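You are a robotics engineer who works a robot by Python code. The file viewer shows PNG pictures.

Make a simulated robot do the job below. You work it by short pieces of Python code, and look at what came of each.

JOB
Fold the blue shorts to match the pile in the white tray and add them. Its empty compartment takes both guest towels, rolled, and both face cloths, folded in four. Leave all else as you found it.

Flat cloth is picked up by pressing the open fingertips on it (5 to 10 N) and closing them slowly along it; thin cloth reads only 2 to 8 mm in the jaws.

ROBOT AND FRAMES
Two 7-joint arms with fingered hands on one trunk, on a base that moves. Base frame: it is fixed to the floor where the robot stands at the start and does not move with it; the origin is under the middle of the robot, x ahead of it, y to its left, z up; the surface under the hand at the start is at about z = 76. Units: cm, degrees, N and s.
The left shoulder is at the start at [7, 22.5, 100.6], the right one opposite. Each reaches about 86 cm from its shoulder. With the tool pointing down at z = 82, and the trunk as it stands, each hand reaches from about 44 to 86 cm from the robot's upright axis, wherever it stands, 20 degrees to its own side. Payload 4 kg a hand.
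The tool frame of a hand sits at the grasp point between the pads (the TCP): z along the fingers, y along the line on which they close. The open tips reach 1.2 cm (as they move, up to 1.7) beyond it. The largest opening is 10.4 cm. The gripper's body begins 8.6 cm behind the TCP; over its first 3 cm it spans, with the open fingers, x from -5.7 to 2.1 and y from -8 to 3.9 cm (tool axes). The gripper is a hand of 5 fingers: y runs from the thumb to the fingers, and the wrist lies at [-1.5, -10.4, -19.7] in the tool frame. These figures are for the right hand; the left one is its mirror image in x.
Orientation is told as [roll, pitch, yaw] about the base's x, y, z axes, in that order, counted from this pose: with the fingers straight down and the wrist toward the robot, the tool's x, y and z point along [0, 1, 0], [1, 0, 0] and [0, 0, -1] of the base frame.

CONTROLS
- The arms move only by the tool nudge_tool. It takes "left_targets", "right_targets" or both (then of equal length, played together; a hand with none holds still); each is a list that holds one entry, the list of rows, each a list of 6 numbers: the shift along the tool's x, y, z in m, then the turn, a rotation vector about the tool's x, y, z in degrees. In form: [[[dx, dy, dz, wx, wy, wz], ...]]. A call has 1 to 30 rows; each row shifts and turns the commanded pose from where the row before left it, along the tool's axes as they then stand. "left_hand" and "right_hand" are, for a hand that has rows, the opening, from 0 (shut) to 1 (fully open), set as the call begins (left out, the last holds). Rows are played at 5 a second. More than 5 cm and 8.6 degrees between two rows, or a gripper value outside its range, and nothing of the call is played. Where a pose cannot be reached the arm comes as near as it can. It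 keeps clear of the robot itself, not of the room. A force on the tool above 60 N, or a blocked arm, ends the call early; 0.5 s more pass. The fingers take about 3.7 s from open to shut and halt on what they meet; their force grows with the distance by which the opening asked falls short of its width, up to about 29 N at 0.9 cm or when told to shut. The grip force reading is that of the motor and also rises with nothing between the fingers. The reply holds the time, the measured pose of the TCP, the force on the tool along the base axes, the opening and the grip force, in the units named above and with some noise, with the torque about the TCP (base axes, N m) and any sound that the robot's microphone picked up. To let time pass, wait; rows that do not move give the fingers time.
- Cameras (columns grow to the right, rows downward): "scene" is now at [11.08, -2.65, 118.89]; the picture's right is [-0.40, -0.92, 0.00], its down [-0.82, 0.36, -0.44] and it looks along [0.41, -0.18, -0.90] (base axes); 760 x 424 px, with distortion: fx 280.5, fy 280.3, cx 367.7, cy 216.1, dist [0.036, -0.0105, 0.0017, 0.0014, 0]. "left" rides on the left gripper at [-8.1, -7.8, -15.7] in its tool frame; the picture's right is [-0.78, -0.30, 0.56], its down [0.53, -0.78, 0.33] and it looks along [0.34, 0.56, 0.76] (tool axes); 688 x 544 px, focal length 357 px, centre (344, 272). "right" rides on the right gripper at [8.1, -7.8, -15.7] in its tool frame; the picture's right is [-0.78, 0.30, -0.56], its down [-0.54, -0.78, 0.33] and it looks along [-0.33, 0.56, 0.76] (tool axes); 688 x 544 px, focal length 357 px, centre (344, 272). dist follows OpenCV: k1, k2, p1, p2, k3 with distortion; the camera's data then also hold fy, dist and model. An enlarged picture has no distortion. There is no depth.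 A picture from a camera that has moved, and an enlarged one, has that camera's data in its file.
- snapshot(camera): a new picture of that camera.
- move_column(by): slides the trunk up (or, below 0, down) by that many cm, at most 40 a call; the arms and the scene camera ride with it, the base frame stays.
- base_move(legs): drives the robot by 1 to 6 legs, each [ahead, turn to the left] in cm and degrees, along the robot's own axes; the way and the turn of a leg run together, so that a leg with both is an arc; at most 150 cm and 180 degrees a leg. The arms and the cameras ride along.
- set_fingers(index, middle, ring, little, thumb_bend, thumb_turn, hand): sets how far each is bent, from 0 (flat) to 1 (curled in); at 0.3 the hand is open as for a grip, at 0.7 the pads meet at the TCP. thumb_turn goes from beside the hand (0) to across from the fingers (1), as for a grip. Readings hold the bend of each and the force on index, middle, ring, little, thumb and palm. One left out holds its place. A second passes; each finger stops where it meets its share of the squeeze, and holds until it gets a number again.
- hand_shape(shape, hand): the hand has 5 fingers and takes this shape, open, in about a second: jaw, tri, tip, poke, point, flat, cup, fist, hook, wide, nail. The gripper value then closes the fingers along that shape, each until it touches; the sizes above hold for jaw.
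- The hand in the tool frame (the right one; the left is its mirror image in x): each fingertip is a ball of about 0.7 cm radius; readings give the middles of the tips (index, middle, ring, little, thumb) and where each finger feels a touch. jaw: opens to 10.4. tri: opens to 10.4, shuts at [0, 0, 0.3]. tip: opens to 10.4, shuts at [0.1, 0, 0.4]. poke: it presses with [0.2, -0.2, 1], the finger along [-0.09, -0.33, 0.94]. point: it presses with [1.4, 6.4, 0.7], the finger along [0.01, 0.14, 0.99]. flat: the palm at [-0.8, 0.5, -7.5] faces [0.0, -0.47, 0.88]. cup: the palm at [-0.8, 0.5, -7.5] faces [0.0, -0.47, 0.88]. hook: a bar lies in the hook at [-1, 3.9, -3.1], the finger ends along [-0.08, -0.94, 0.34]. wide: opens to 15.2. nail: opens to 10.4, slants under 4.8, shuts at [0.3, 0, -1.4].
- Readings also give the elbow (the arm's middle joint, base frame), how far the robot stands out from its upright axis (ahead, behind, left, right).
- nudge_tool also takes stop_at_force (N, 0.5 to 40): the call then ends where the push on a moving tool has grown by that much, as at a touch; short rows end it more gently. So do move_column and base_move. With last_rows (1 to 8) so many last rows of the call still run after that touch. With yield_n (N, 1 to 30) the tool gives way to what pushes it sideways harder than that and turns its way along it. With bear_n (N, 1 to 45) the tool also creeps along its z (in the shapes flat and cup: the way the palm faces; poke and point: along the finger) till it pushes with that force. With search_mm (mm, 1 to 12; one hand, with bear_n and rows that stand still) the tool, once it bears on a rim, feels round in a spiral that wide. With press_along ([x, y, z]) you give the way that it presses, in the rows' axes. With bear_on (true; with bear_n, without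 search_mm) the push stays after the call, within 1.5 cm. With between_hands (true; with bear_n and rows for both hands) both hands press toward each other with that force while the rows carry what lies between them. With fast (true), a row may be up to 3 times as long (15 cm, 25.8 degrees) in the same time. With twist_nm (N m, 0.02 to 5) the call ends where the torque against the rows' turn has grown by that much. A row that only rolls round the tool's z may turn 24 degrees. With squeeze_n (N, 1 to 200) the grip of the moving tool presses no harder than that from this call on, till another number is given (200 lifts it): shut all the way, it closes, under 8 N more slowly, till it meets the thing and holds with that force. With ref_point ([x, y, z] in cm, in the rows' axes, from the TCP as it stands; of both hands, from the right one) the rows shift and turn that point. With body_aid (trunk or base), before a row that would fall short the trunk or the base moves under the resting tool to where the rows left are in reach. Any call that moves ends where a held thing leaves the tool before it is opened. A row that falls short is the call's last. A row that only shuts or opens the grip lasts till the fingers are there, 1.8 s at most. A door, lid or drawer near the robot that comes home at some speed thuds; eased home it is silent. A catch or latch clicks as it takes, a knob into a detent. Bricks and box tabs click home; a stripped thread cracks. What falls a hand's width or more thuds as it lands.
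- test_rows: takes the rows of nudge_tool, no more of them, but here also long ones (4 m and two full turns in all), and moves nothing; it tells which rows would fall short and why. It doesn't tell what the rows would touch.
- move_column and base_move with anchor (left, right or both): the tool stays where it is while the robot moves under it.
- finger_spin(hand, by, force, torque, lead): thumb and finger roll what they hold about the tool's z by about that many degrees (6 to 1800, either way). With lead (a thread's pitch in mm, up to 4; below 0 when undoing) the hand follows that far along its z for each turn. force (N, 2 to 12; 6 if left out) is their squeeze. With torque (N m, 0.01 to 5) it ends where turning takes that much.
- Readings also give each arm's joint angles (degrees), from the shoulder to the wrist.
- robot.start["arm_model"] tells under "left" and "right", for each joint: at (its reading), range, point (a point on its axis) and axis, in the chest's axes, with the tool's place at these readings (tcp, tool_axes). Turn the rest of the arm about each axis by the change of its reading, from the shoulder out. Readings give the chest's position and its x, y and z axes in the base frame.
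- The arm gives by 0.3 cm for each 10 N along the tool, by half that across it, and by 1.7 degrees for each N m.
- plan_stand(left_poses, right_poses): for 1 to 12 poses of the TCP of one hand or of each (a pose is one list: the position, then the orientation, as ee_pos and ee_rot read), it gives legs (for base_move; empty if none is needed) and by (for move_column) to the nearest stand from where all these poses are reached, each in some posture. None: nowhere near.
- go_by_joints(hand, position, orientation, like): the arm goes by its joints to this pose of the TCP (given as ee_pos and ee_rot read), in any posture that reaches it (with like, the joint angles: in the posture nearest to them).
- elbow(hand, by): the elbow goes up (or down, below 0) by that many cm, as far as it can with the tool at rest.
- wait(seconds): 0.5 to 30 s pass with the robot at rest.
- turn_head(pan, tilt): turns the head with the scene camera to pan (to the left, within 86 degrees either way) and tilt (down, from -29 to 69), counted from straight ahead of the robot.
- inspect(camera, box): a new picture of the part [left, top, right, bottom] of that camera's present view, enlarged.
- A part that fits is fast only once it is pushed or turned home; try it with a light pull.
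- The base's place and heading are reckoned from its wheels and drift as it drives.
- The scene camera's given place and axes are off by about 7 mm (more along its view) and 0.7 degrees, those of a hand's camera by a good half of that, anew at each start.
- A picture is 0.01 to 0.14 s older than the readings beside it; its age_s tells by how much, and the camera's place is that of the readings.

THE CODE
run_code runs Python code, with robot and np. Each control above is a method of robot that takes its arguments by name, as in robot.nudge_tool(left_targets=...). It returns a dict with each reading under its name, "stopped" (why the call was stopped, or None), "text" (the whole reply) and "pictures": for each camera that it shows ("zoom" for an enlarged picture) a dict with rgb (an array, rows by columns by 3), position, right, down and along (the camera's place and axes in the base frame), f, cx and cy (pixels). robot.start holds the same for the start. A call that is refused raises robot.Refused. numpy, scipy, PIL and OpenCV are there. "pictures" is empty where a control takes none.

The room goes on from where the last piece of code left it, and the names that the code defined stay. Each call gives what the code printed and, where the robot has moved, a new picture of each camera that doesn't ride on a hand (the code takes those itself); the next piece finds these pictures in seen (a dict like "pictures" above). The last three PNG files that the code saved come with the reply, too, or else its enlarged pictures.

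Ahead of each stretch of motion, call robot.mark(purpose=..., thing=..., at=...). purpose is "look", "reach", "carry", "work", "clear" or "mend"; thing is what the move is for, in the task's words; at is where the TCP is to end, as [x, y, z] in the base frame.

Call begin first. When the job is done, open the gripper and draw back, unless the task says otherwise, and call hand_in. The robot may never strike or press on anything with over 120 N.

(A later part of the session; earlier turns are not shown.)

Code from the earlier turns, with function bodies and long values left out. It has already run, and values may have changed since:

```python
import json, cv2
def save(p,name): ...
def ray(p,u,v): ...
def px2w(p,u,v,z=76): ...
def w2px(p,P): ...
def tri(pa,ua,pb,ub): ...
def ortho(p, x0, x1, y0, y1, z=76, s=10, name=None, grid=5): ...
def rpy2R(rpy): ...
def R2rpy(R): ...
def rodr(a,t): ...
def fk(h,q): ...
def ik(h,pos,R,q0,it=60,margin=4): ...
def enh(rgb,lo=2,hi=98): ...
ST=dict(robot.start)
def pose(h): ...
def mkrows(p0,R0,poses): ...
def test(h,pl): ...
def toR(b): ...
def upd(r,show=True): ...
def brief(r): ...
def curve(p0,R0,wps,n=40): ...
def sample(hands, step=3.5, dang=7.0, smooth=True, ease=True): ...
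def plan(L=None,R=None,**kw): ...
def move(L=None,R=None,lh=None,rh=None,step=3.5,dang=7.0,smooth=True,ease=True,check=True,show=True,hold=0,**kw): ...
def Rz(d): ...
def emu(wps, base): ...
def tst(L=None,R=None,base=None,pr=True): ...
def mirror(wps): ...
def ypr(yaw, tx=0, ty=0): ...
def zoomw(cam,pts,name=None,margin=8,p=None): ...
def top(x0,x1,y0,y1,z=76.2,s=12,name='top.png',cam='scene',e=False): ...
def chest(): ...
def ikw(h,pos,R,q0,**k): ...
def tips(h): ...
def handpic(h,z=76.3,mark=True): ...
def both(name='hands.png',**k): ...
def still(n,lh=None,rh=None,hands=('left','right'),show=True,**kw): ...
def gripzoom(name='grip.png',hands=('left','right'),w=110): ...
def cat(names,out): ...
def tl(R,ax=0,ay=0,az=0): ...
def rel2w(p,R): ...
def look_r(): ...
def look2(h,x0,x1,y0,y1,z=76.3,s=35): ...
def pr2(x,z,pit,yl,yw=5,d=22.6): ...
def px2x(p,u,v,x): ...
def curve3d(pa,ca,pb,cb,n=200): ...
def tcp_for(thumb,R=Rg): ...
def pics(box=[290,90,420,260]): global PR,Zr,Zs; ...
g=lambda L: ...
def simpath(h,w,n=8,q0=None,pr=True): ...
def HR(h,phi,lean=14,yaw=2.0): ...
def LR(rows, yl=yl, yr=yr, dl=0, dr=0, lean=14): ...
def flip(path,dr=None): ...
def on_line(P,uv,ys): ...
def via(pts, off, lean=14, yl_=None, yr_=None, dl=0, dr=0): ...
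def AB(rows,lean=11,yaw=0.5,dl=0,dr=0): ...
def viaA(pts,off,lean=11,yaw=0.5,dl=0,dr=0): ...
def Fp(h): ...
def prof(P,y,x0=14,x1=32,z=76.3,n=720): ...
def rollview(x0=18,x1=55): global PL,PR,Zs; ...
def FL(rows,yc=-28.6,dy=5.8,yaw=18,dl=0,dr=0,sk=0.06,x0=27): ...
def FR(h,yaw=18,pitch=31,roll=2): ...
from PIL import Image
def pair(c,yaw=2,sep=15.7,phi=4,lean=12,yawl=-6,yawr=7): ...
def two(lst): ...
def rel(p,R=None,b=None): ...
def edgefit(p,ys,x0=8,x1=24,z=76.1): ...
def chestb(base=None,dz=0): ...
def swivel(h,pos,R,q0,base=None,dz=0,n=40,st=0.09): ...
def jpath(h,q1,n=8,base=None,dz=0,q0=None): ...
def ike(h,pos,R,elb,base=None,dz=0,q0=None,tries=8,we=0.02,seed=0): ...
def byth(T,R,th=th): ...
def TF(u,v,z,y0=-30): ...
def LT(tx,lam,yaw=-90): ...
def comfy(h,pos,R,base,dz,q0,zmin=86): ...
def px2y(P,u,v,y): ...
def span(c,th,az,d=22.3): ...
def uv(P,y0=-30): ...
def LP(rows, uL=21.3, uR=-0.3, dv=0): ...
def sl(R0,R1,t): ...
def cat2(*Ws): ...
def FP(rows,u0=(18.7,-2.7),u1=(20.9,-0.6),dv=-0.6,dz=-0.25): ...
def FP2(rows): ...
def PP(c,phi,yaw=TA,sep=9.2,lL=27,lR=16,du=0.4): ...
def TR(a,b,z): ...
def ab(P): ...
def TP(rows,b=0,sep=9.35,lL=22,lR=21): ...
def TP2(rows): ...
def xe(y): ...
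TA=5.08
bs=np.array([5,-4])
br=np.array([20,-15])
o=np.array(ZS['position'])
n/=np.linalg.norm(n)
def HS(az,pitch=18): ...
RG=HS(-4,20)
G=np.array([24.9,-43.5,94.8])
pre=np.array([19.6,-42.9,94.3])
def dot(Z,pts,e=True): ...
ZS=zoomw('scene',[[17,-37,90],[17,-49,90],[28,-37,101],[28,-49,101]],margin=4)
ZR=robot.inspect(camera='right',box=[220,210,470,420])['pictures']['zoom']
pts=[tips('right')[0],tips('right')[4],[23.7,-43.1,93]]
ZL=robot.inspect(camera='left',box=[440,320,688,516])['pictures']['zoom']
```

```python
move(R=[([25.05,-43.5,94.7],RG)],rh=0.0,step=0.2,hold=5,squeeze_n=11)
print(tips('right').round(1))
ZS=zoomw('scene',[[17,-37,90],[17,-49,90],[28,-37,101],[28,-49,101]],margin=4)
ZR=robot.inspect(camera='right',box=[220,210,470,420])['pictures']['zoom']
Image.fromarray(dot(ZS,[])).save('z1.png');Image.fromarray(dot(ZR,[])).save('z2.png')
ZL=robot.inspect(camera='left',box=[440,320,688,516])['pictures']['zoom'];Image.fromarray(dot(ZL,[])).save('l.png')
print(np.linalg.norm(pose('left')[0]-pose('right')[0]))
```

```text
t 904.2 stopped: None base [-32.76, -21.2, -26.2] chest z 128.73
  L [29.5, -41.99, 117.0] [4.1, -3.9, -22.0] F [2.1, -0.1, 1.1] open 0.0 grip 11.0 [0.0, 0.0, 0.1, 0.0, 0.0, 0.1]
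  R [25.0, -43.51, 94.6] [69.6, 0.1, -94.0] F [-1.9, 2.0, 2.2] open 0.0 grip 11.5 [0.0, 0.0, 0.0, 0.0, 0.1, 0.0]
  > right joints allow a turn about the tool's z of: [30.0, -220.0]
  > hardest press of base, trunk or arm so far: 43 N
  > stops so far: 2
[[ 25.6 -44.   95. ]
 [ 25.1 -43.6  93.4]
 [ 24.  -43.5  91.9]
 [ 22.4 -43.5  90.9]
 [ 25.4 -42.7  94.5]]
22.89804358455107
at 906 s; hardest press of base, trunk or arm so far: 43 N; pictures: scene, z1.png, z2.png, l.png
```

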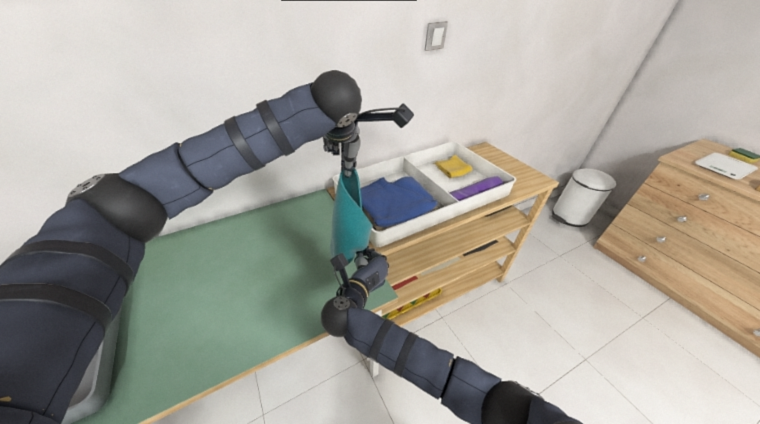

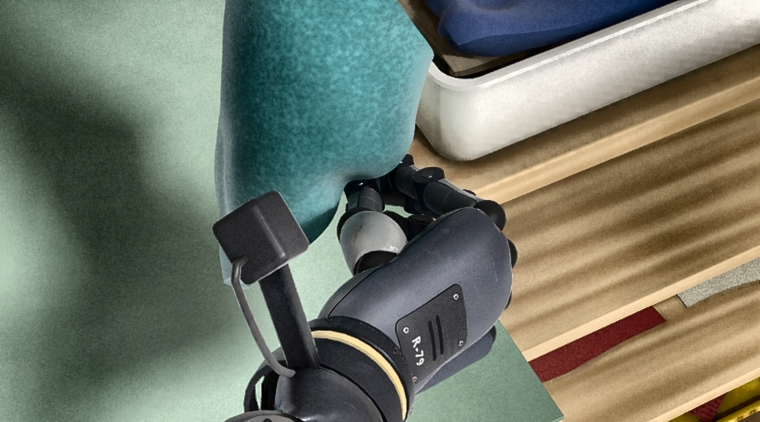

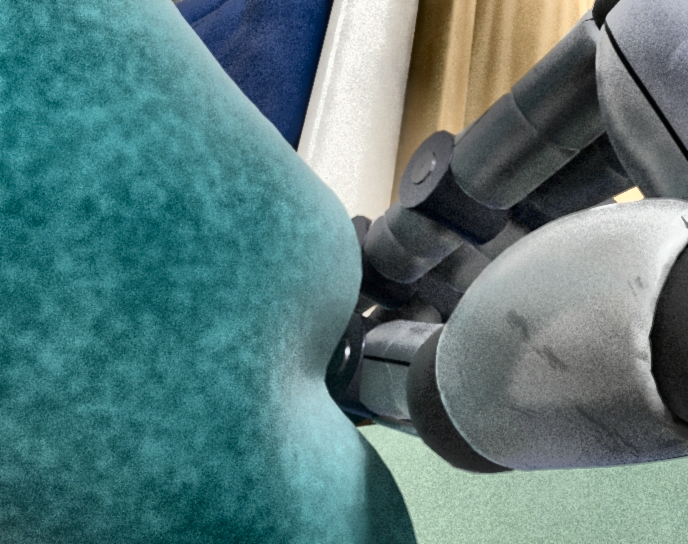

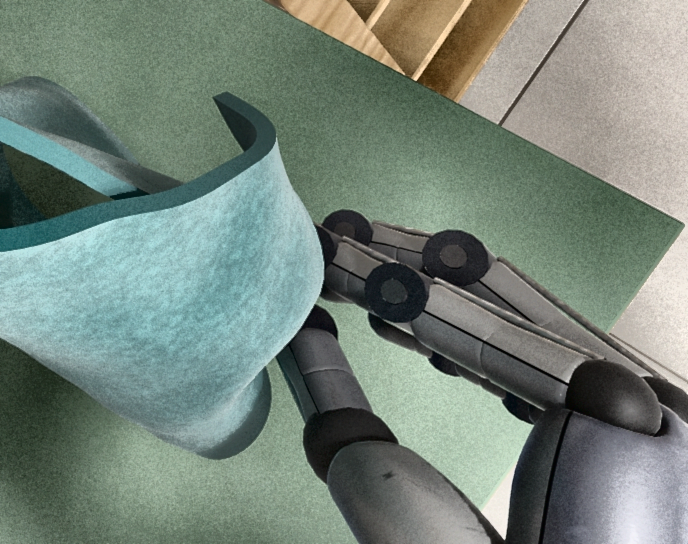

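```python
RL0=pose('left')[1];RR0=pose('right')[1]
RL1=LT(-12,22);RR1=LT(28,33,-70)
def spanL(pL,th,az,d):
    u=Rz(az)@np.array([np.sin(np.radians(th)),0,np.cos(np.radians(th))]);pL=np.array(pL,float);return pL,pL-u*d
W={'L':[],'R':[]}
for pL,th,az,d,tl,tr in [((29.5,-36,117),32,66,22.2,0.1,0.1),((32,-31.5,115.5),58,46,21.8,0.42,0.4),((35.2,-30.3,113.3),79,21,21.6,0.78,0.78),(TF(18.7,-2.2,112),90,TA,21.6,1,1)]:
    a,b=spanL(pL,th,az,d);W['L'].append((a,sl(RL0,RL1,tl)));W['R'].append((b,sl(RR0,RR1,tr)));print(a.round(1),b.round(1))
simpath('left',W['L']);simpath('right',W['R']);tst(**W)
```

```text
[ 29.5 -36.  117. ] [ 24.7 -46.7  98.2]
[ 32.  -31.5 115.5] [ 19.2 -44.8 103.9]
[ 35.2 -30.3 113.3] [ 15.4 -37.9 109.2]
[ 36.3 -30.5 112. ] [ 14.8 -32.4 112. ]
[ 83.3  34.5 -68.7  99.1  48.4 -88.6  53.3] 0.01 elbow [ 16.2  -1.  126.2]
[ 78.9  47.7 -67.4 103.5  54.3 -69.5  28.8] 0.0 elbow [ 14.4   6.6 124.9]
[ 75.4  52.5 -67.4  95.9  71.3 -51.4  -8.9] 0.0 elbow [ 13.3   9.2 124. ]
[ 73.3  51.7 -66.1  89.3  86.  -48.1 -36.4] 0.03 elbow [ 13.3   8.9 123.2]
[ 36.    5.7 -65.   86.2 -34.8 -80.  154.5] 0.02 elbow [-19.2 -54.5 102.5]
[ 37.4  14.8 -62.1 110.5 -17.  -87.  134.4] 0.0 elbow [-21.2 -59.4 103.6]
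[ 44.4  11.1 -58.5 120.3   4.6 -98.8 118.7] 0.0 elbow [-17.4 -58.9 106.1]
[  49.9    3.3  -56.3  117.5   15.9 -105.   112.8] 0.02 elbow [-13.3 -56.  108.3]
every row is in reach
at 906 s; hardest press of base, trunk or arm so far: 43 N; pictures: scene
```

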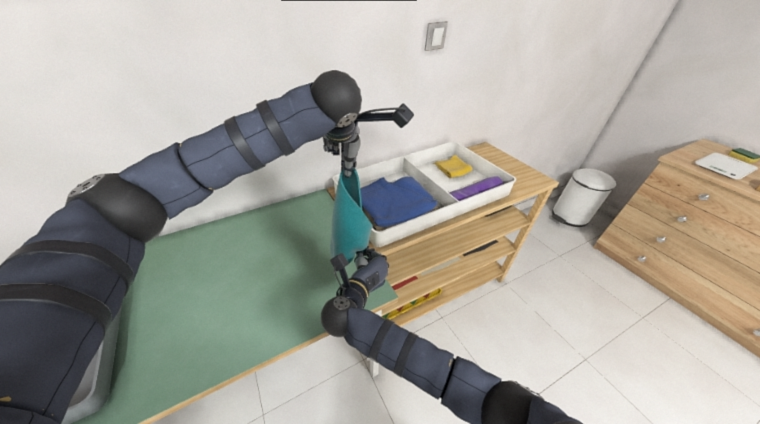

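```python
robot.mark(purpose='work',thing='teal face cloth (spread between both hands)',at=TF(18.7,-2.2,112).round(1).tolist())
move(L=W['L'][:2],R=W['R'][:2],step=2.2)
both()
Z=zoomw('scene',[[12,-25,80],[12,-52,80],[38,-25,118],[38,-52,118]]);save(Z,'z.png')
```

```text
t 907.9 stopped: None base [-32.76, -21.2, -26.2] chest z 128.74
  L [31.98, -31.47, 115.53] [10.3, -9.7, -49.9] F [-1.1, -0.7, 3.2] open 0.0 grip 11.2 [0.1, 0.1, 0.0, 0.0, 0.0, 0.0]
  R [19.1, -44.75, 103.94] [57.4, 1.5, -76.9] F [0.3, 0.0, 0.5] open 0.0 grip 11.2 [0.1, 0.0, 0.0, 0.0, 0.0, 0.1]
  > left joints allow a turn about the tool's z of: [180.0, -150.0]
  > right joints allow a turn about the tool's z of: [80.0, -220.0]
  > hardest press of base, trunk or arm so far: 43 N
  > stops so far: 2
at 910 s; hardest press of base, trunk or arm so far: 43 N; pictures: scene, hands.png, z.png
```

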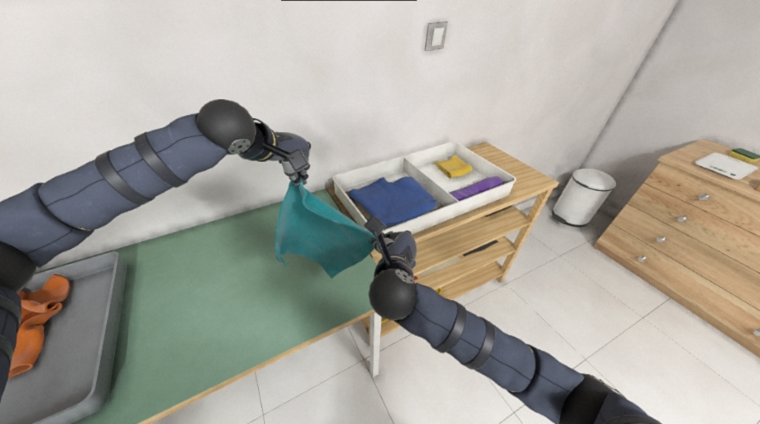

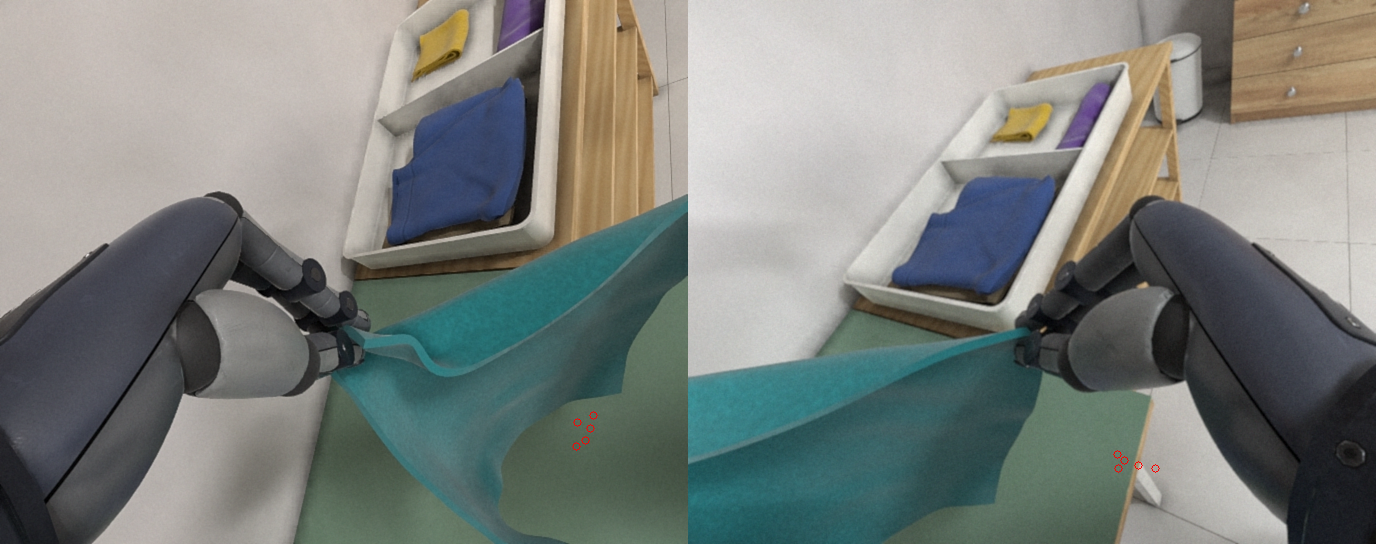

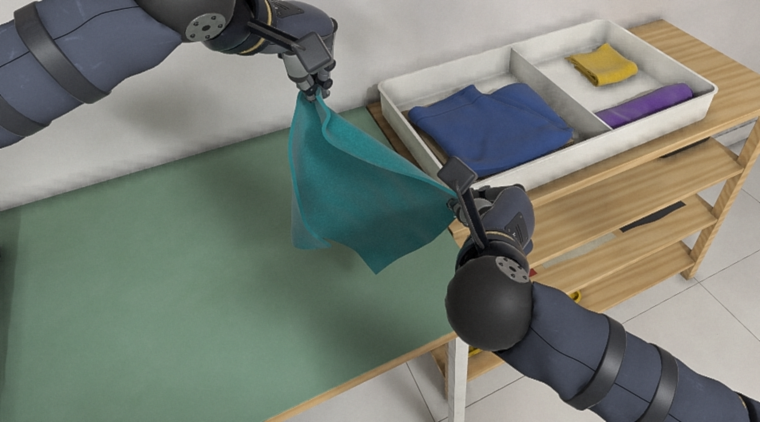

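```python
move(L=W['L'][2:],R=W['R'][2:],step=2.2)
print(ST['left_joint angles'],ST['right_joint angles'])
both()
Z=zoomw('scene',[[10,-22,84],[10,-42,84],[42,-22,116],[42,-42,116]]);Image.fromarray(enh(Z['rgb'])).save('z.png')
```

```text
t 913.9 stopped: None base [-32.76, -21.2, -26.2] chest z 128.71
  L [36.23, -30.54, 112.01] [22.6, -11.2, -89.4] F [-2.0, -1.7, 3.4] open 0.0 grip 10.4 [0.0, 0.0, 0.0, 0.1, 0.0, 0.1]
  R [14.74, -32.49, 112.02] [41.4, 10.8, -52.3] F [2.4, 0.1, -1.0] open 0.0 grip 10.6 [0.0, 0.0, 0.0, 0.0, 0.0, 0.0]
  > left joints allow a turn about the tool's z of: [140.0, -190.0]
  > right joints allow a turn about the tool's z of: [50.0, -360.0]
  > hardest press of base, trunk or arm so far: 43 N
  > stops so far: 2
[73.1, 51.8, -65.8, 89.6, 85.7, -48.1, -36.1] [55.4, 7.0, -61.0, 117.7, 21.5, -102.4, 119.5]
at 916 s; hardest press of base, trunk or arm so far: 43 N; pictures: scene, hands.png, z.png
```

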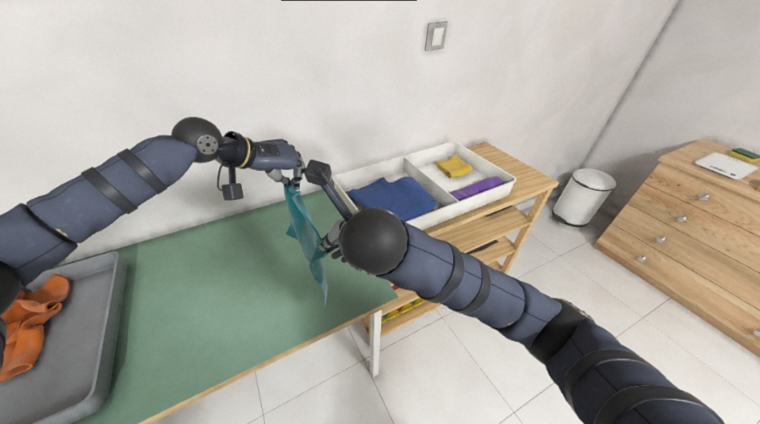

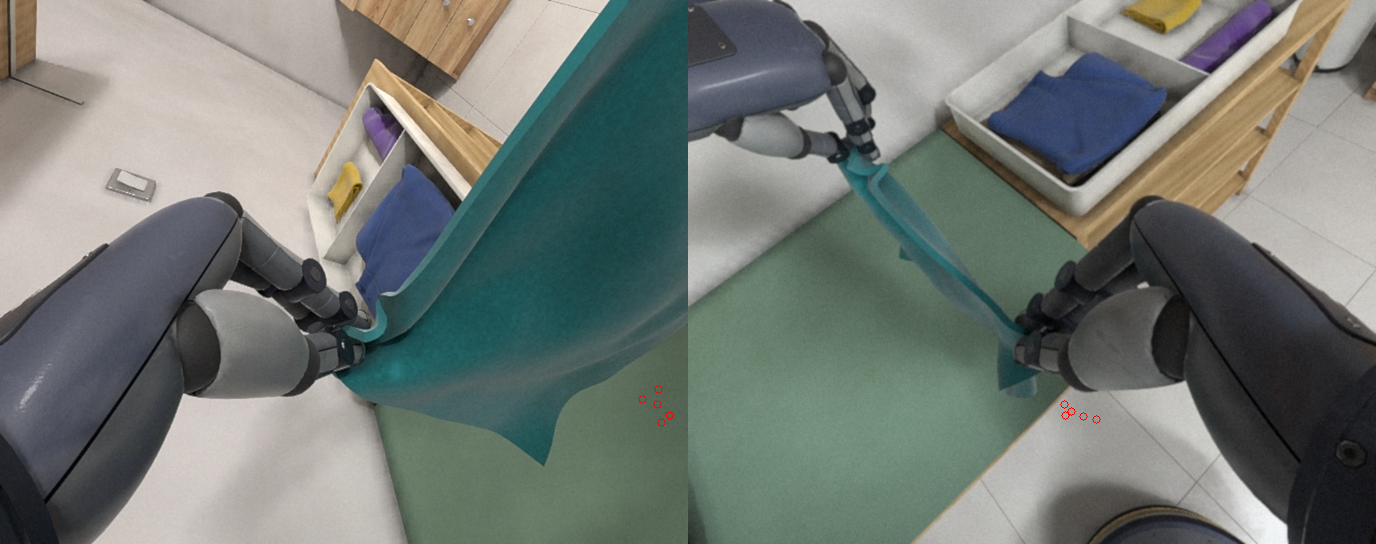

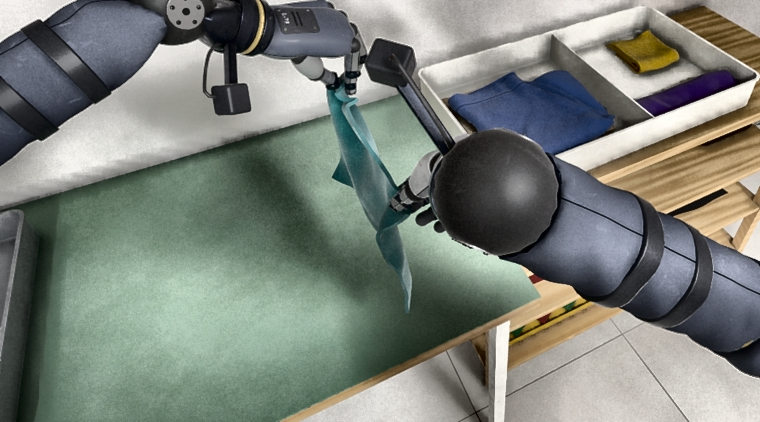

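```python
PL=robot.snapshot(camera='left')['pictures']['left'];PR=robot.snapshot(camera='right')['pictures']['right']
a=tri(Z,(408,312),PR,(347,397));print('near tail',uv(a[0]),a[1])
a=tri(Z,(333,176),PR,(212,258));print('far tail',uv(a[0]),a[1])
a=tri(Z,(333,176),PL,(545,464));print('far tail',uv(a[0]),a[1])
a=tri(PR,(212,258),PL,(545,464));print('far tail',uv(a[0]),a[1])
ZR=robot.inspect(camera='right',box=[270,300,410,420])['pictures']['zoom'];Image.fromarray(enh(ZR['rgb'])).save('z2.png')
print('corner of table',uv(px2w(Z,540,296,76.1)),uv(px2w(Z,270,418,76.1)))
print(uv(px2w(PR,378,388,76.1)),uv(px2w(PR,226,543,76.1)))
```

```text
near tail [-1.3 -0.6 90.1] 1.0440174553828807
far tail [21.1  1.4 95.2] 0.09297909392035436
far tail [23.6  1.7 92.4] 1.3397754519166658
far tail [24.5  1.8 90.9] 0.5949290017600822
corner of table [ -0.2 -22.5  76.1] [ 0.7 19.1 76.1]
[-0.5 -4.  76.1] [-1.1 23.8 76.1]
at 917 s; hardest press of base, trunk or arm so far: 43 N; pictures: z2.png
```

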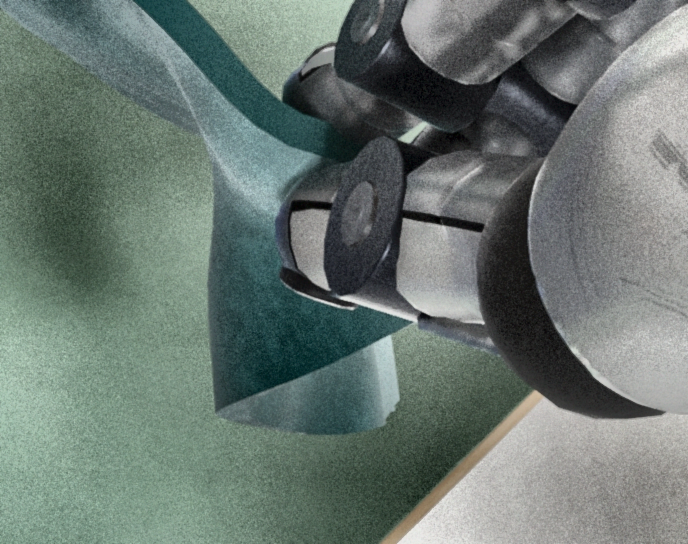

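```python
Z=zoomw('scene',[[14,-24,86],[14,-38,86],[40,-24,113],[40,-38,113]])
im=enh(Z['rgb']).copy()
for u in (-2.7,-1.5,18.7,23):
    for z in np.arange(88,112.1,4):
        q=w2px(Z,TF(u,-2.2,z))+[3,-2];cv2.circle(im,(int(q[0]),int(q[1])),2,(255,0,0) if u in(-2.7,18.7) else (255,255,0),1)
Image.fromarray(cv2.resize(im,None,fx=1.6,fy=1.6,interpolation=cv2.INTER_CUBIC)).save('z.png')
ZL=robot.inspect(camera='left',box=[320,250,688,544])['pictures']['zoom'];Image.fromarray(enh(ZL['rgb'])).save('l.png');print(ZL['position'],uv(ZL['position']),uv(Z['position']),uv(PR['position']))
for z in (87,88,89,90): print(z,uv(px2w(PR,347,397,z)),uv(px2w(PL,545,464,z)),uv(px2w(PR,212,258,z)))
```

```text
[ 22.62 -20.81 121.66] [  5.9   8.7 121.7] [-37.1   6.7 150. ] [ -9.   -0.8 130.3]
87 [-0.5 -0.  87. ] [26.5  1.2 87. ] [28.2  1.9 87. ]
88 [-0.7 -0.  88. ] [25.9  1.4 88. ] [27.3  1.8 88. ]
89 [-0.9 -0.1 89. ] [25.3  1.6 89. ] [26.4  1.8 89. ]
90 [-1.1 -0.1 90. ] [24.7  1.8 90. ] [25.6  1.7 90. ]
at 917 s; hardest press of base, trunk or arm so far: 43 N; pictures: z.png, l.png
```

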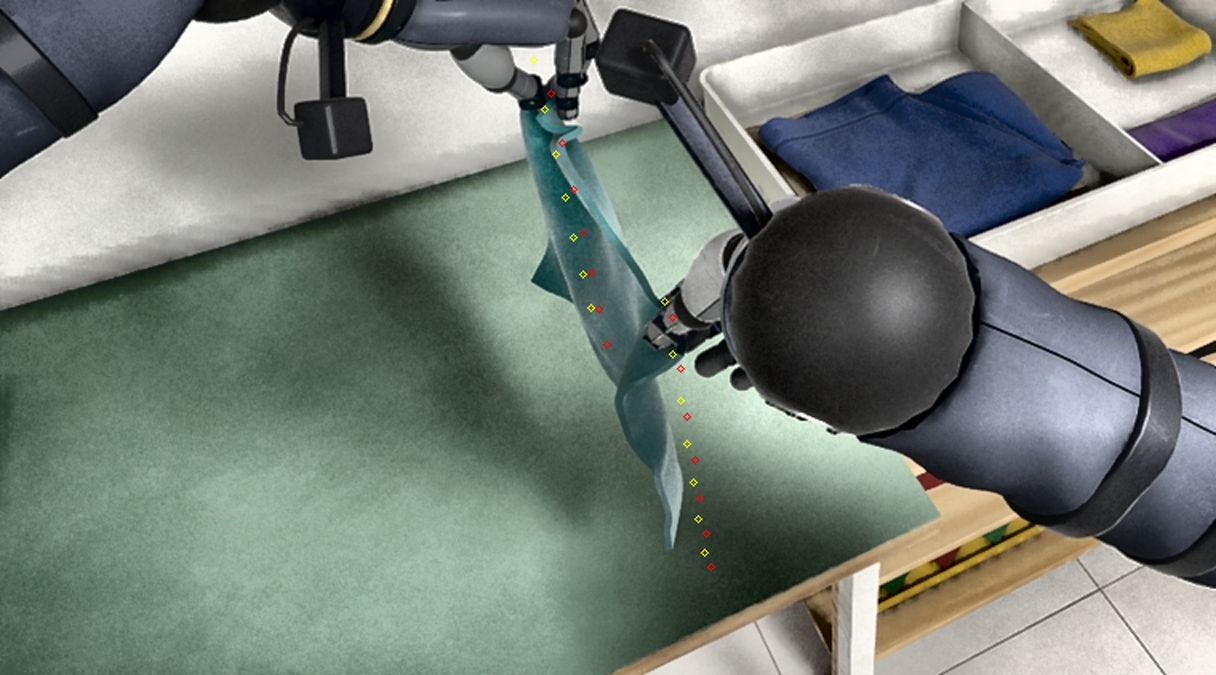

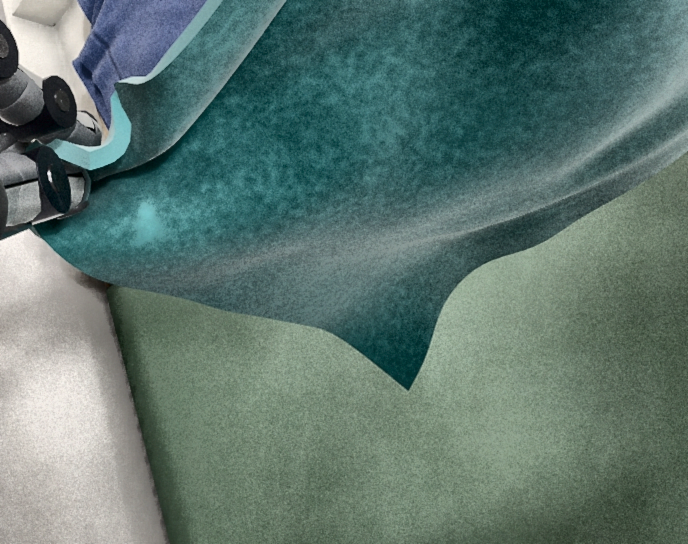

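```python
robot.mark(purpose='work',thing='teal face cloth (lay and fold in half)',at=TF(-0.6,-2.3,78.9).round(1).tolist())
upd(robot.move_column(by=-11))
def LP3(rows):
    out={'L':[],'R':[]}
    for v,z,t,du in rows:
        out['L'].append((TF(18.7+du,v,z),sl(LT(-12,22),LT(-42,16),t)));out['R'].append((TF(-2.7+du,v,z),sl(LT(28,33,-70),LT(8,45,-35),t)))
    return out
W1=LP3([(-2.2,99.8,0,-1.0),(-2.6,98,0,-1.3),(-4.2,96,-.05,-1.2),(-8,94,-.15,-0.9),(-13.5,92.3,-.3,-0.4),(-16.3,89.3,-.25,0),(-18,86,-.1,0.4),(-18.2,84.8,0,0.5)])
simpath('left',W1['L'][3:]);simpath('right',W1['R'][3:]);tst(**W1)
both()
Z=zoomw('scene',[[12,-20,76],[12,-42,76],[44,-20,101],[44,-42,101]]);Image.fromarray(enh(Z['rgb'])).save('z.png')
```

```text
t 918.6 stopped: None base [-32.75, -21.2, -26.2] chest z 117.88
  L [36.21, -30.52, 101.08] [22.6, -11.3, -89.3] F [-3.2, -1.2, 2.6] open 0.0 grip 11.1 [0.0, 0.0, 0.0, 0.1, 0.0, 0.0]
  R [14.78, -32.5, 101.1] [41.5, 10.8, -52.2] F [1.6, 0.0, -0.1] open 0.0 grip 11.3 [0.0, 0.0, 0.0, 0.1, 0.1, 0.0]
  > hardest press of base, trunk or arm so far: 43 N
  > stops so far: 2
[ 71.   41.3 -72.   83.3  73.2 -44.7 -28.3] 0.02 elbow [ 14.5   3.4 110. ]
[ 73.6  29.7 -74.9  71.8  68.2 -46.9 -25.7] 0.02 elbow [ 15.4  -3.4 110. ]
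[ 71.4  24.2 -75.   63.5  69.2 -42.3 -29.8] 0.01 elbow [ 14.9  -6.4 108.5]
[ 67.4  20.9 -72.8  56.1  75.2 -35.6 -39.7] 0.02 elbow [ 14.   -7.9 106.4]
[ 65.1  20.6 -70.6  53.9  80.1 -33.  -46.8] 0.01 elbow [ 13.6  -7.9 105.2]
[ 46.8  18.  -58.7 116.5  23.8 -90.5 117.8] 0.02 elbow [-18.8 -62.6  96.8]
[ 45.2  23.7 -52.6 111.5  32.7 -84.4 113.8] 0.01 elbow [-21.4 -64.9  97. ]
[ 42.8  26.8 -53.  108.3  31.4 -77.2 109.8] 0.01 elbow [-23.3 -65.8  96.6]
[ 40.1  28.8 -55.6 105.8  24.8 -68.9 106.7] 0.01 elbow [-25.  -66.1  95.9]
[ 38.7  29.2 -57.2 105.4  19.9 -65.6 106.1] 0.0 elbow [-25.6 -66.   95.5]
every row is in reach
at 919 s; hardest press of base, trunk or arm so far: 43 N; pictures: scene, hands.png, z.png
```

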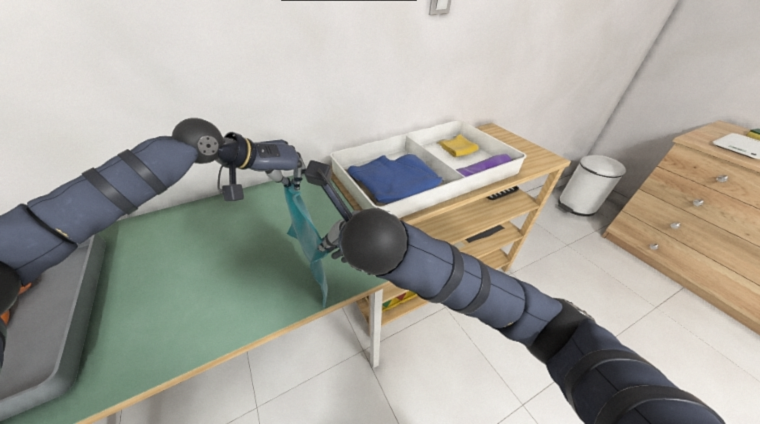

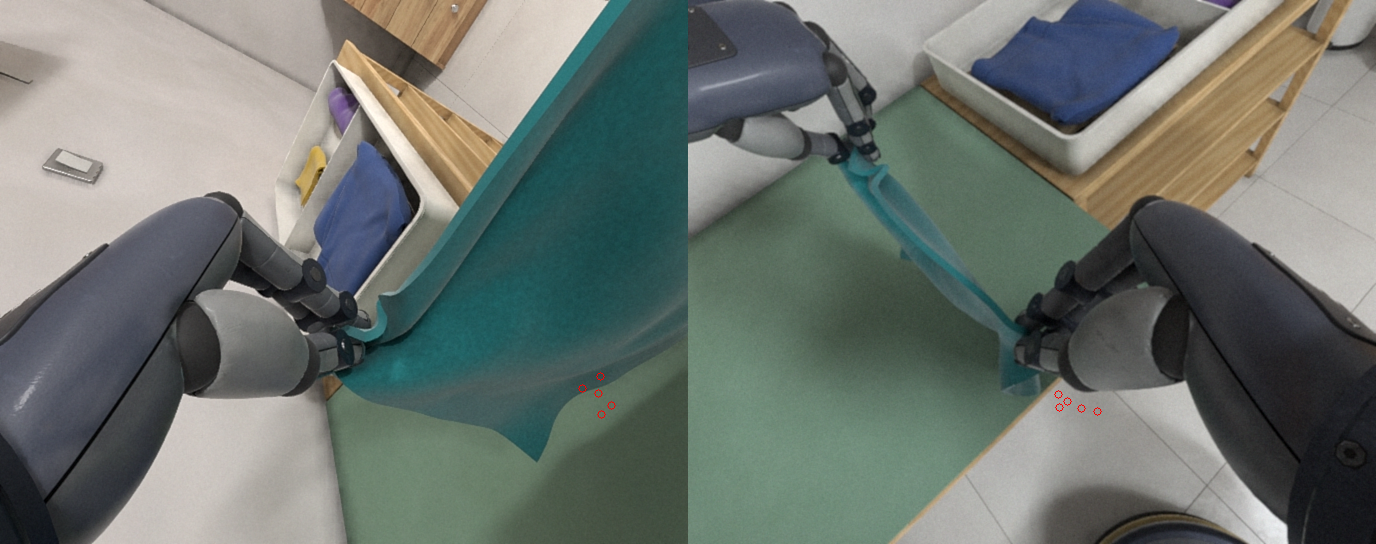

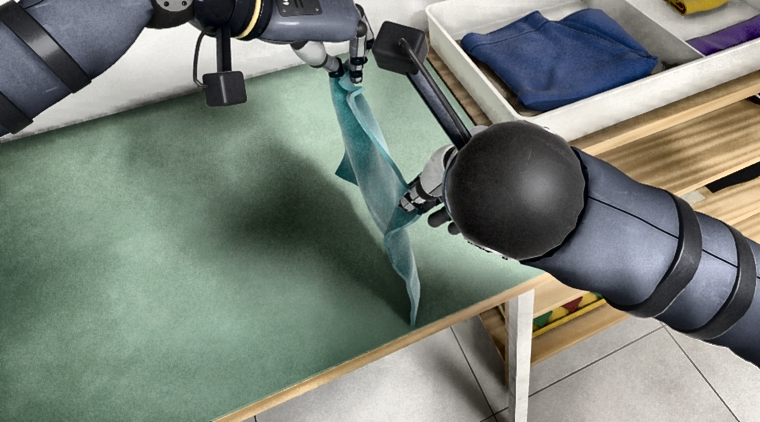

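```python
move(L=W1['L'][:4],R=W1['R'][:4],step=1.8)
both()
Z=zoomw('scene',[[12,-22,76],[12,-44,76],[44,-22,95],[44,-44,95]]);Image.fromarray(enh(Z['rgb'])).save('z.png')
```

```text
t 920.8 stopped: None base [-32.76, -21.2, -26.2] chest z 117.76
  L [35.97, -36.38, 93.89] [23.0, -6.6, -88.3] F [-1.1, 0.9, 2.6] open 0.0 grip 10.8 [0.0, 0.1, 0.0, 0.1, 0.0, 0.0]
  R [14.56, -38.3, 93.94] [40.7, 16.7, -54.5] F [2.3, 1.2, 0.6] open 0.0 grip 10.9 [0.0, 0.0, 0.0, 0.1, 0.1, 0.1]
  > left joints allow a turn about the tool's z of: [130.0, -220.0]
  > right joints allow a turn about the tool's z of: [70.0, -360.0]
  > hardest press of base, trunk or arm so far: 43 N
  > stops so far: 2
at 922 s; hardest press of base, trunk or arm so far: 43 N; pictures: scene, hands.png, z.png
```

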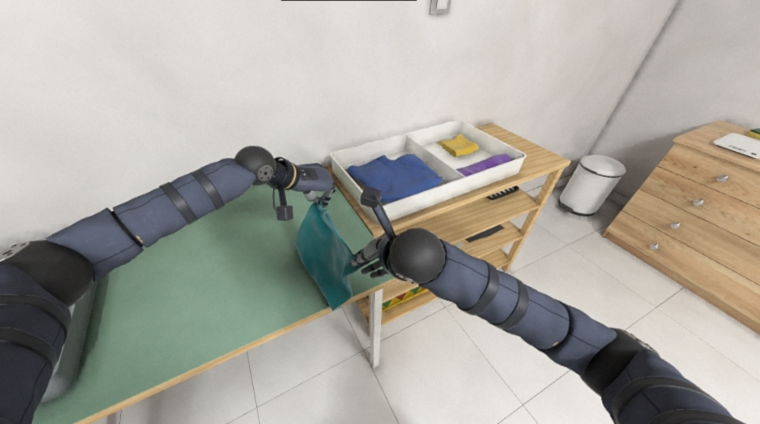

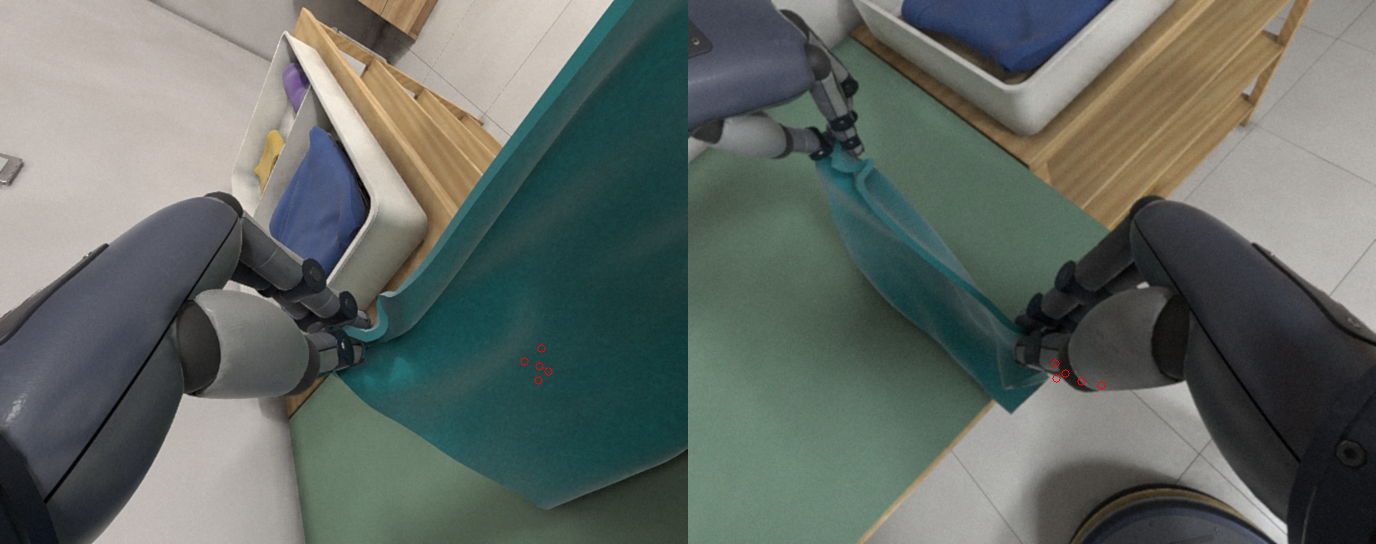

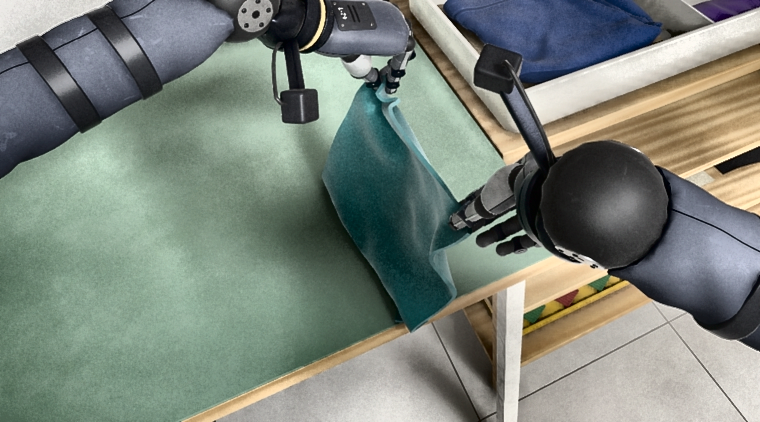

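```python
Za=robot.inspect(camera='scene',box=[300,260,380,320])['pictures']['zoom'];Image.fromarray(enh(Za['rgb'])).save('z.png')
Zb=robot.inspect(camera='right',box=[210,290,390,432])['pictures']['zoom'];Image.fromarray(enh(Zb['rgb'])).save('z2.png')
PL=robot.snapshot(camera='left')['pictures']['left'];PR=robot.snapshot(camera='right')['pictures']['right']
print('near',uv(px2w(PR,324,413,76.3)),uv(px2w(Z,410,331,76.3)),'far',uv(px2w(PL,548,508,76.4)),uv(px2w(Z,323,178,76.4)),uv(px2w(PR,165,262,76.4)))
print(uv(px2w(PL,687,455,76.4)),uv(px2w(PL,440,452,76.4)))
```

```text
near [-3.  -1.8 76.3] [-1.8 -2.1 76.3] far [23.2  0.8 76.4] [23.5 -0.2 76.4] [23.6  0.7 76.4]
[13.6  0.6 76.4] [31.  -5.8 76.4]
at 922 s; hardest press of base, trunk or arm so far: 43 N; pictures: z.png, z2.png
```

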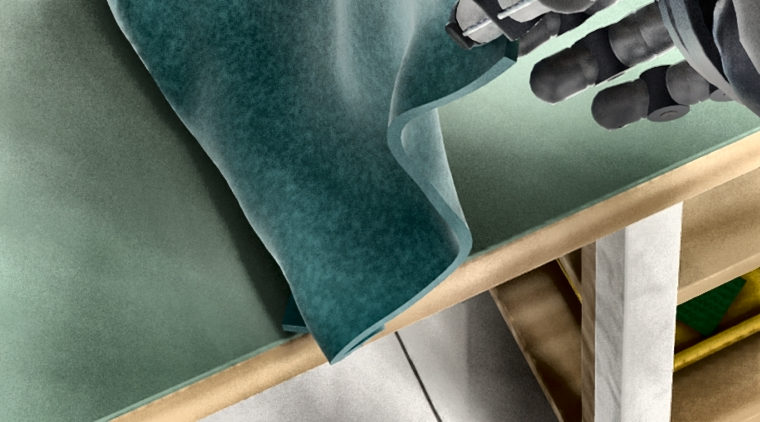

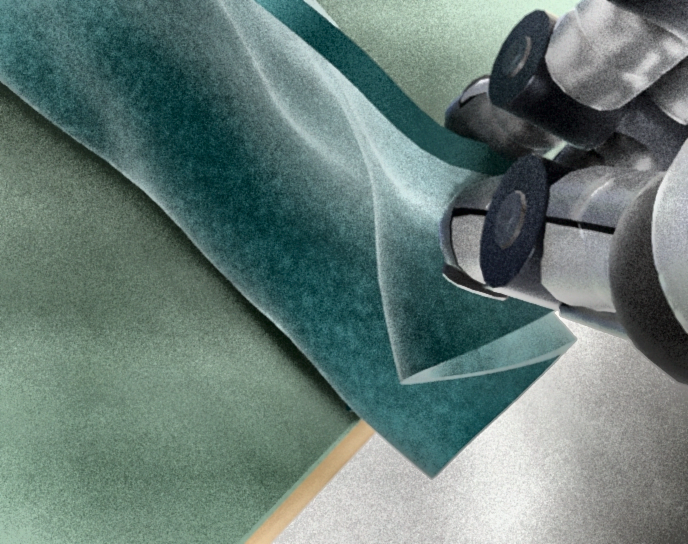

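```python
W2=LP3([(-11,94.3,-.22,-0.7),(-14,94.0,-.3,-0.5)])
move(**W2,step=1.5)
both()
Za=robot.inspect(camera='scene',box=[290,230,400,325])['pictures']['zoom'];Image.fromarray(enh(Za['rgb'])).save('z.png')
```

```text
t 923.6 stopped: None base [-32.76, -21.2, -26.2] chest z 117.71
  L [36.87, -42.29, 93.99] [23.8, -2.5, -86.5] F [-4.5, -0.9, 1.5] open 0.0 grip 10.8 [0.1, 0.1, 0.0, 0.0, 0.0, 0.0]
  R [15.47, -44.18, 94.01] [41.1, 23.8, -56.7] F [1.7, 0.6, 0.5] open 0.0 grip 10.6 [0.0, 0.0, 0.0, 0.0, 0.0, 0.1]
  > left joints allow a turn about the tool's z of: [60.0, -160.0]
  > right joints allow a turn about the tool's z of: [80.0, -360.0]
  > hardest press of base, trunk or arm so far: 43 N
  > stops so far: 2
at 924 s; hardest press of base, trunk or arm so far: 43 N; pictures: scene, hands.png, z.png
```

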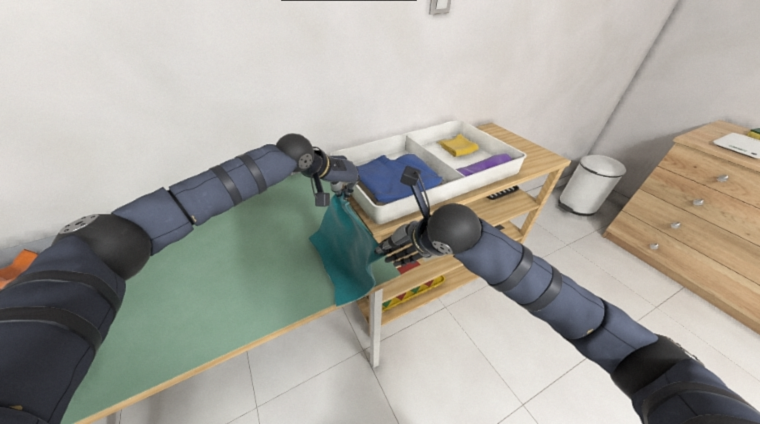

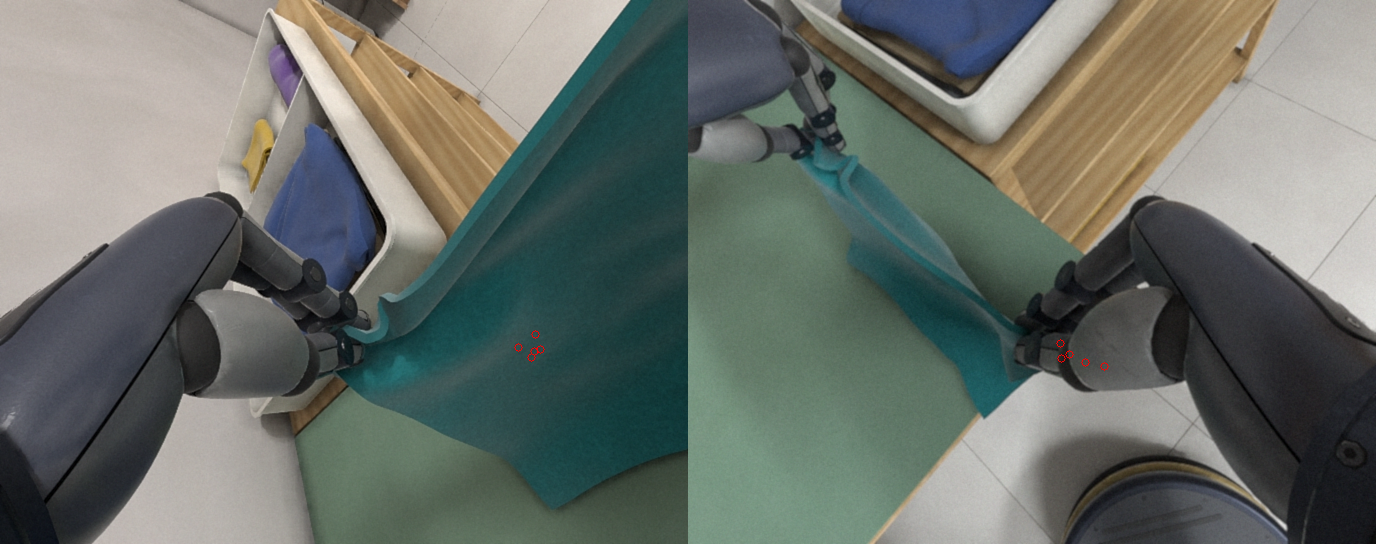

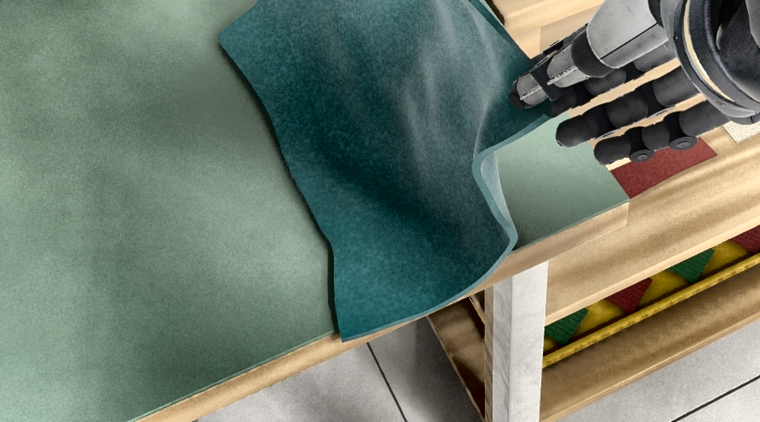

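```python
PL=robot.snapshot(camera='left')['pictures']['left'];PR=robot.snapshot(camera='right')['pictures']['right']
print('near',uv(px2w(PR,297,417,76.5)),uv(px2w(Za,343,341,76.5)),'far',uv(px2w(PL,555,509,76.5)),uv(px2w(Za,220,39,76.5)),uv(px2w(PR,159,260,76.5)))
print('hem',[uv(px2w(Za,*q,76.5))[:2].tolist() for q in [(333,250),(305,205),(285,165),(265,112),(240,70)]])
print('hem R',[uv(px2w(PR,*q,76.5))[:2].tolist() for q in [(272,368),(240,340),(205,305),(180,280)]])
print('edge',uv(px2w(Za,330,331,76.1)),uv(px2w(PR,289,413,76.1)),uv(px2w(PR,183,540,76.1)))
def topuv(P,u0,u1,v0,v1,z=76.5,s=16,e=True,grid=2):
    us=np.arange(u1,u0,-1/s);vs=np.arange(v1,v0,-1/s);V,U=np.meshgrid(vs,us)
    W=np.array([xe(-30),-30,z])+U[...,None]*Rz(TA)[:,0]+V[...,None]*Rz(TA)[:,1]
    q=w2px(P,W).astype(np.float32);src=enh(P['rgb']) if e else P['rgb']
    im=cv2.remap(src,q[...,0],q[...,1],cv2.INTER_LINEAR)
    for u in range(int(np.ceil(u0/grid))*grid,int(u1)+1,grid):
        y=int((u1-u)*s);cv2.putText(im,str(u),(2,y+4),0,0.35,(255,255,0),1)
        for v in range(int(np.ceil(v0/grid))*grid,int(v1)+1,grid):
            x=int((v1-v)*s);cv2.circle(im,(x,y),1,(255,255,255) if u and v else (255,0,0),-1)
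    for v in range(int(np.ceil(v0/grid))*grid,int(v1)+1,grid): cv2.putText(im,str(v),(int((v1-v)*s)-6,10),0,0.35,(255,255,0),1)
    return im
def view3(u0=-7,u1=29,v0=-20,v1=7,z=76.5,name='uv.png',cams=('scene','left','right'),s=16):
    ims=[]
    for c in cams:
        P=zoomw(c,[TF(u0,v0,z),TF(u0,v1,z),TF(u1,v0,z),TF(u1,v1,z)]) if c=='scene' else robot.snapshot(camera=c)['pictures'][c]
        ims.append(topuv(P,u0,u1,v0,v1,z,s=s))
    Image.fromarray(np.hstack(ims)).save(name)
view3()
```

```text
near [-1.5 -3.6 76.5] [-1.3 -3.3 76.5] far [23.6 -3.7 76.5] [23.6 -4.7 76.5] [23.5 -4.3 76.5]
hem [[4.4, -5.1], [8.1, -4.8], [11.5, -4.8], [16.1, -5.2], [20.3, -4.9]]
hem R [[3.8, -5.2], [8.6, -4.8], [14.7, -4.6], [19.4, -4.5]]
edge [-0.2 -3.  76.1] [-0.6 -3.2 76.1] [-0.8 12.9 76.1]
at 924 s; hardest press of base, trunk or arm so far: 43 N; pictures: uv.png
```

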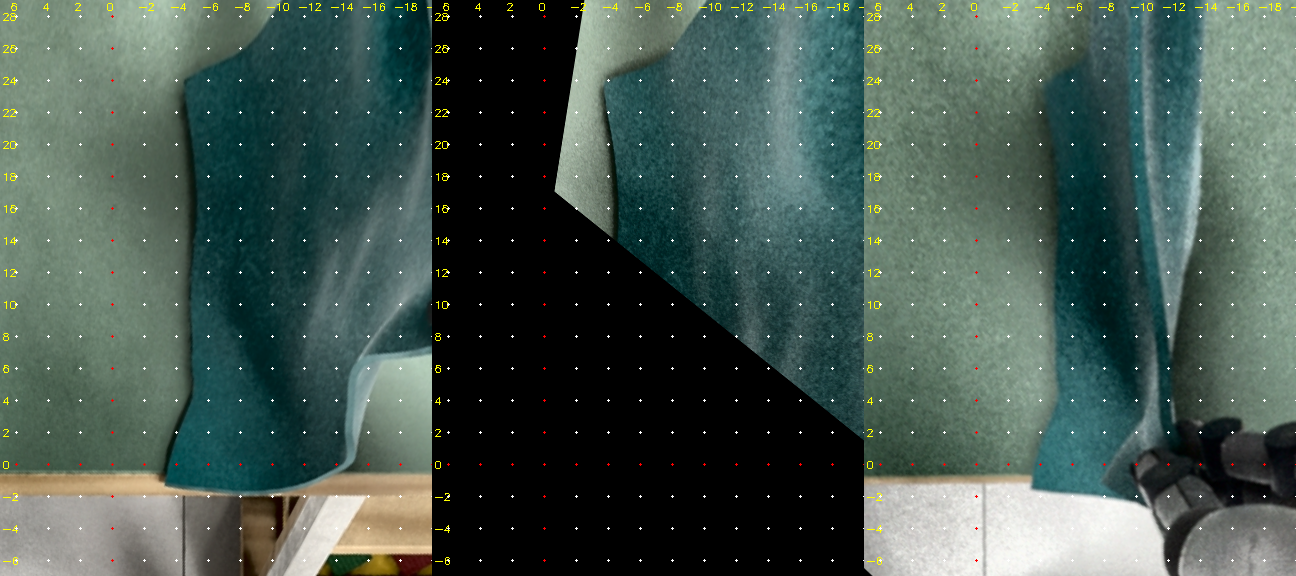

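```python
print('tray',uv(px2w(PR,302,140,76.5)),uv(px2w(PR,278,97,84.7)),uv(px2w(PR,110,5,84.7)))
move(**LP3([(-12.8,95.6,-.3,-3.0)]),step=1.0)
view3()
both()
```

```text
tray [ 19.8 -26.7  76.5] [ 19.2 -26.3  84.7] [ 47.5 -23.8  84.7]
t 925.3 stopped: None base [-32.76, -21.2, -26.2] chest z 117.69
  L [34.23, -41.38, 95.66] [23.9, -2.6, -86.5] F [0.0, -0.2, 2.1] open 0.0 grip 10.6 [0.0, 0.0, 0.1, 0.0, 0.1, 0.0]
  R [12.92, -43.35, 95.54] [40.6, 23.5, -57.0] F [3.3, -0.8, -0.8] open 0.0 grip 11.4 [0.0, 0.1, 0.0, 0.0, 0.0, 0.1]
  > left joints allow a turn about the tool's z of: [80.0, -180.0]
  > right joints allow a turn about the tool's z of: [70.0, -360.0]
  > hardest press of base, trunk or arm so far: 43 N
  > stops so far: 2
at 925 s; hardest press of base, trunk or arm so far: 43 N; pictures: scene, uv.png, hands.png
```

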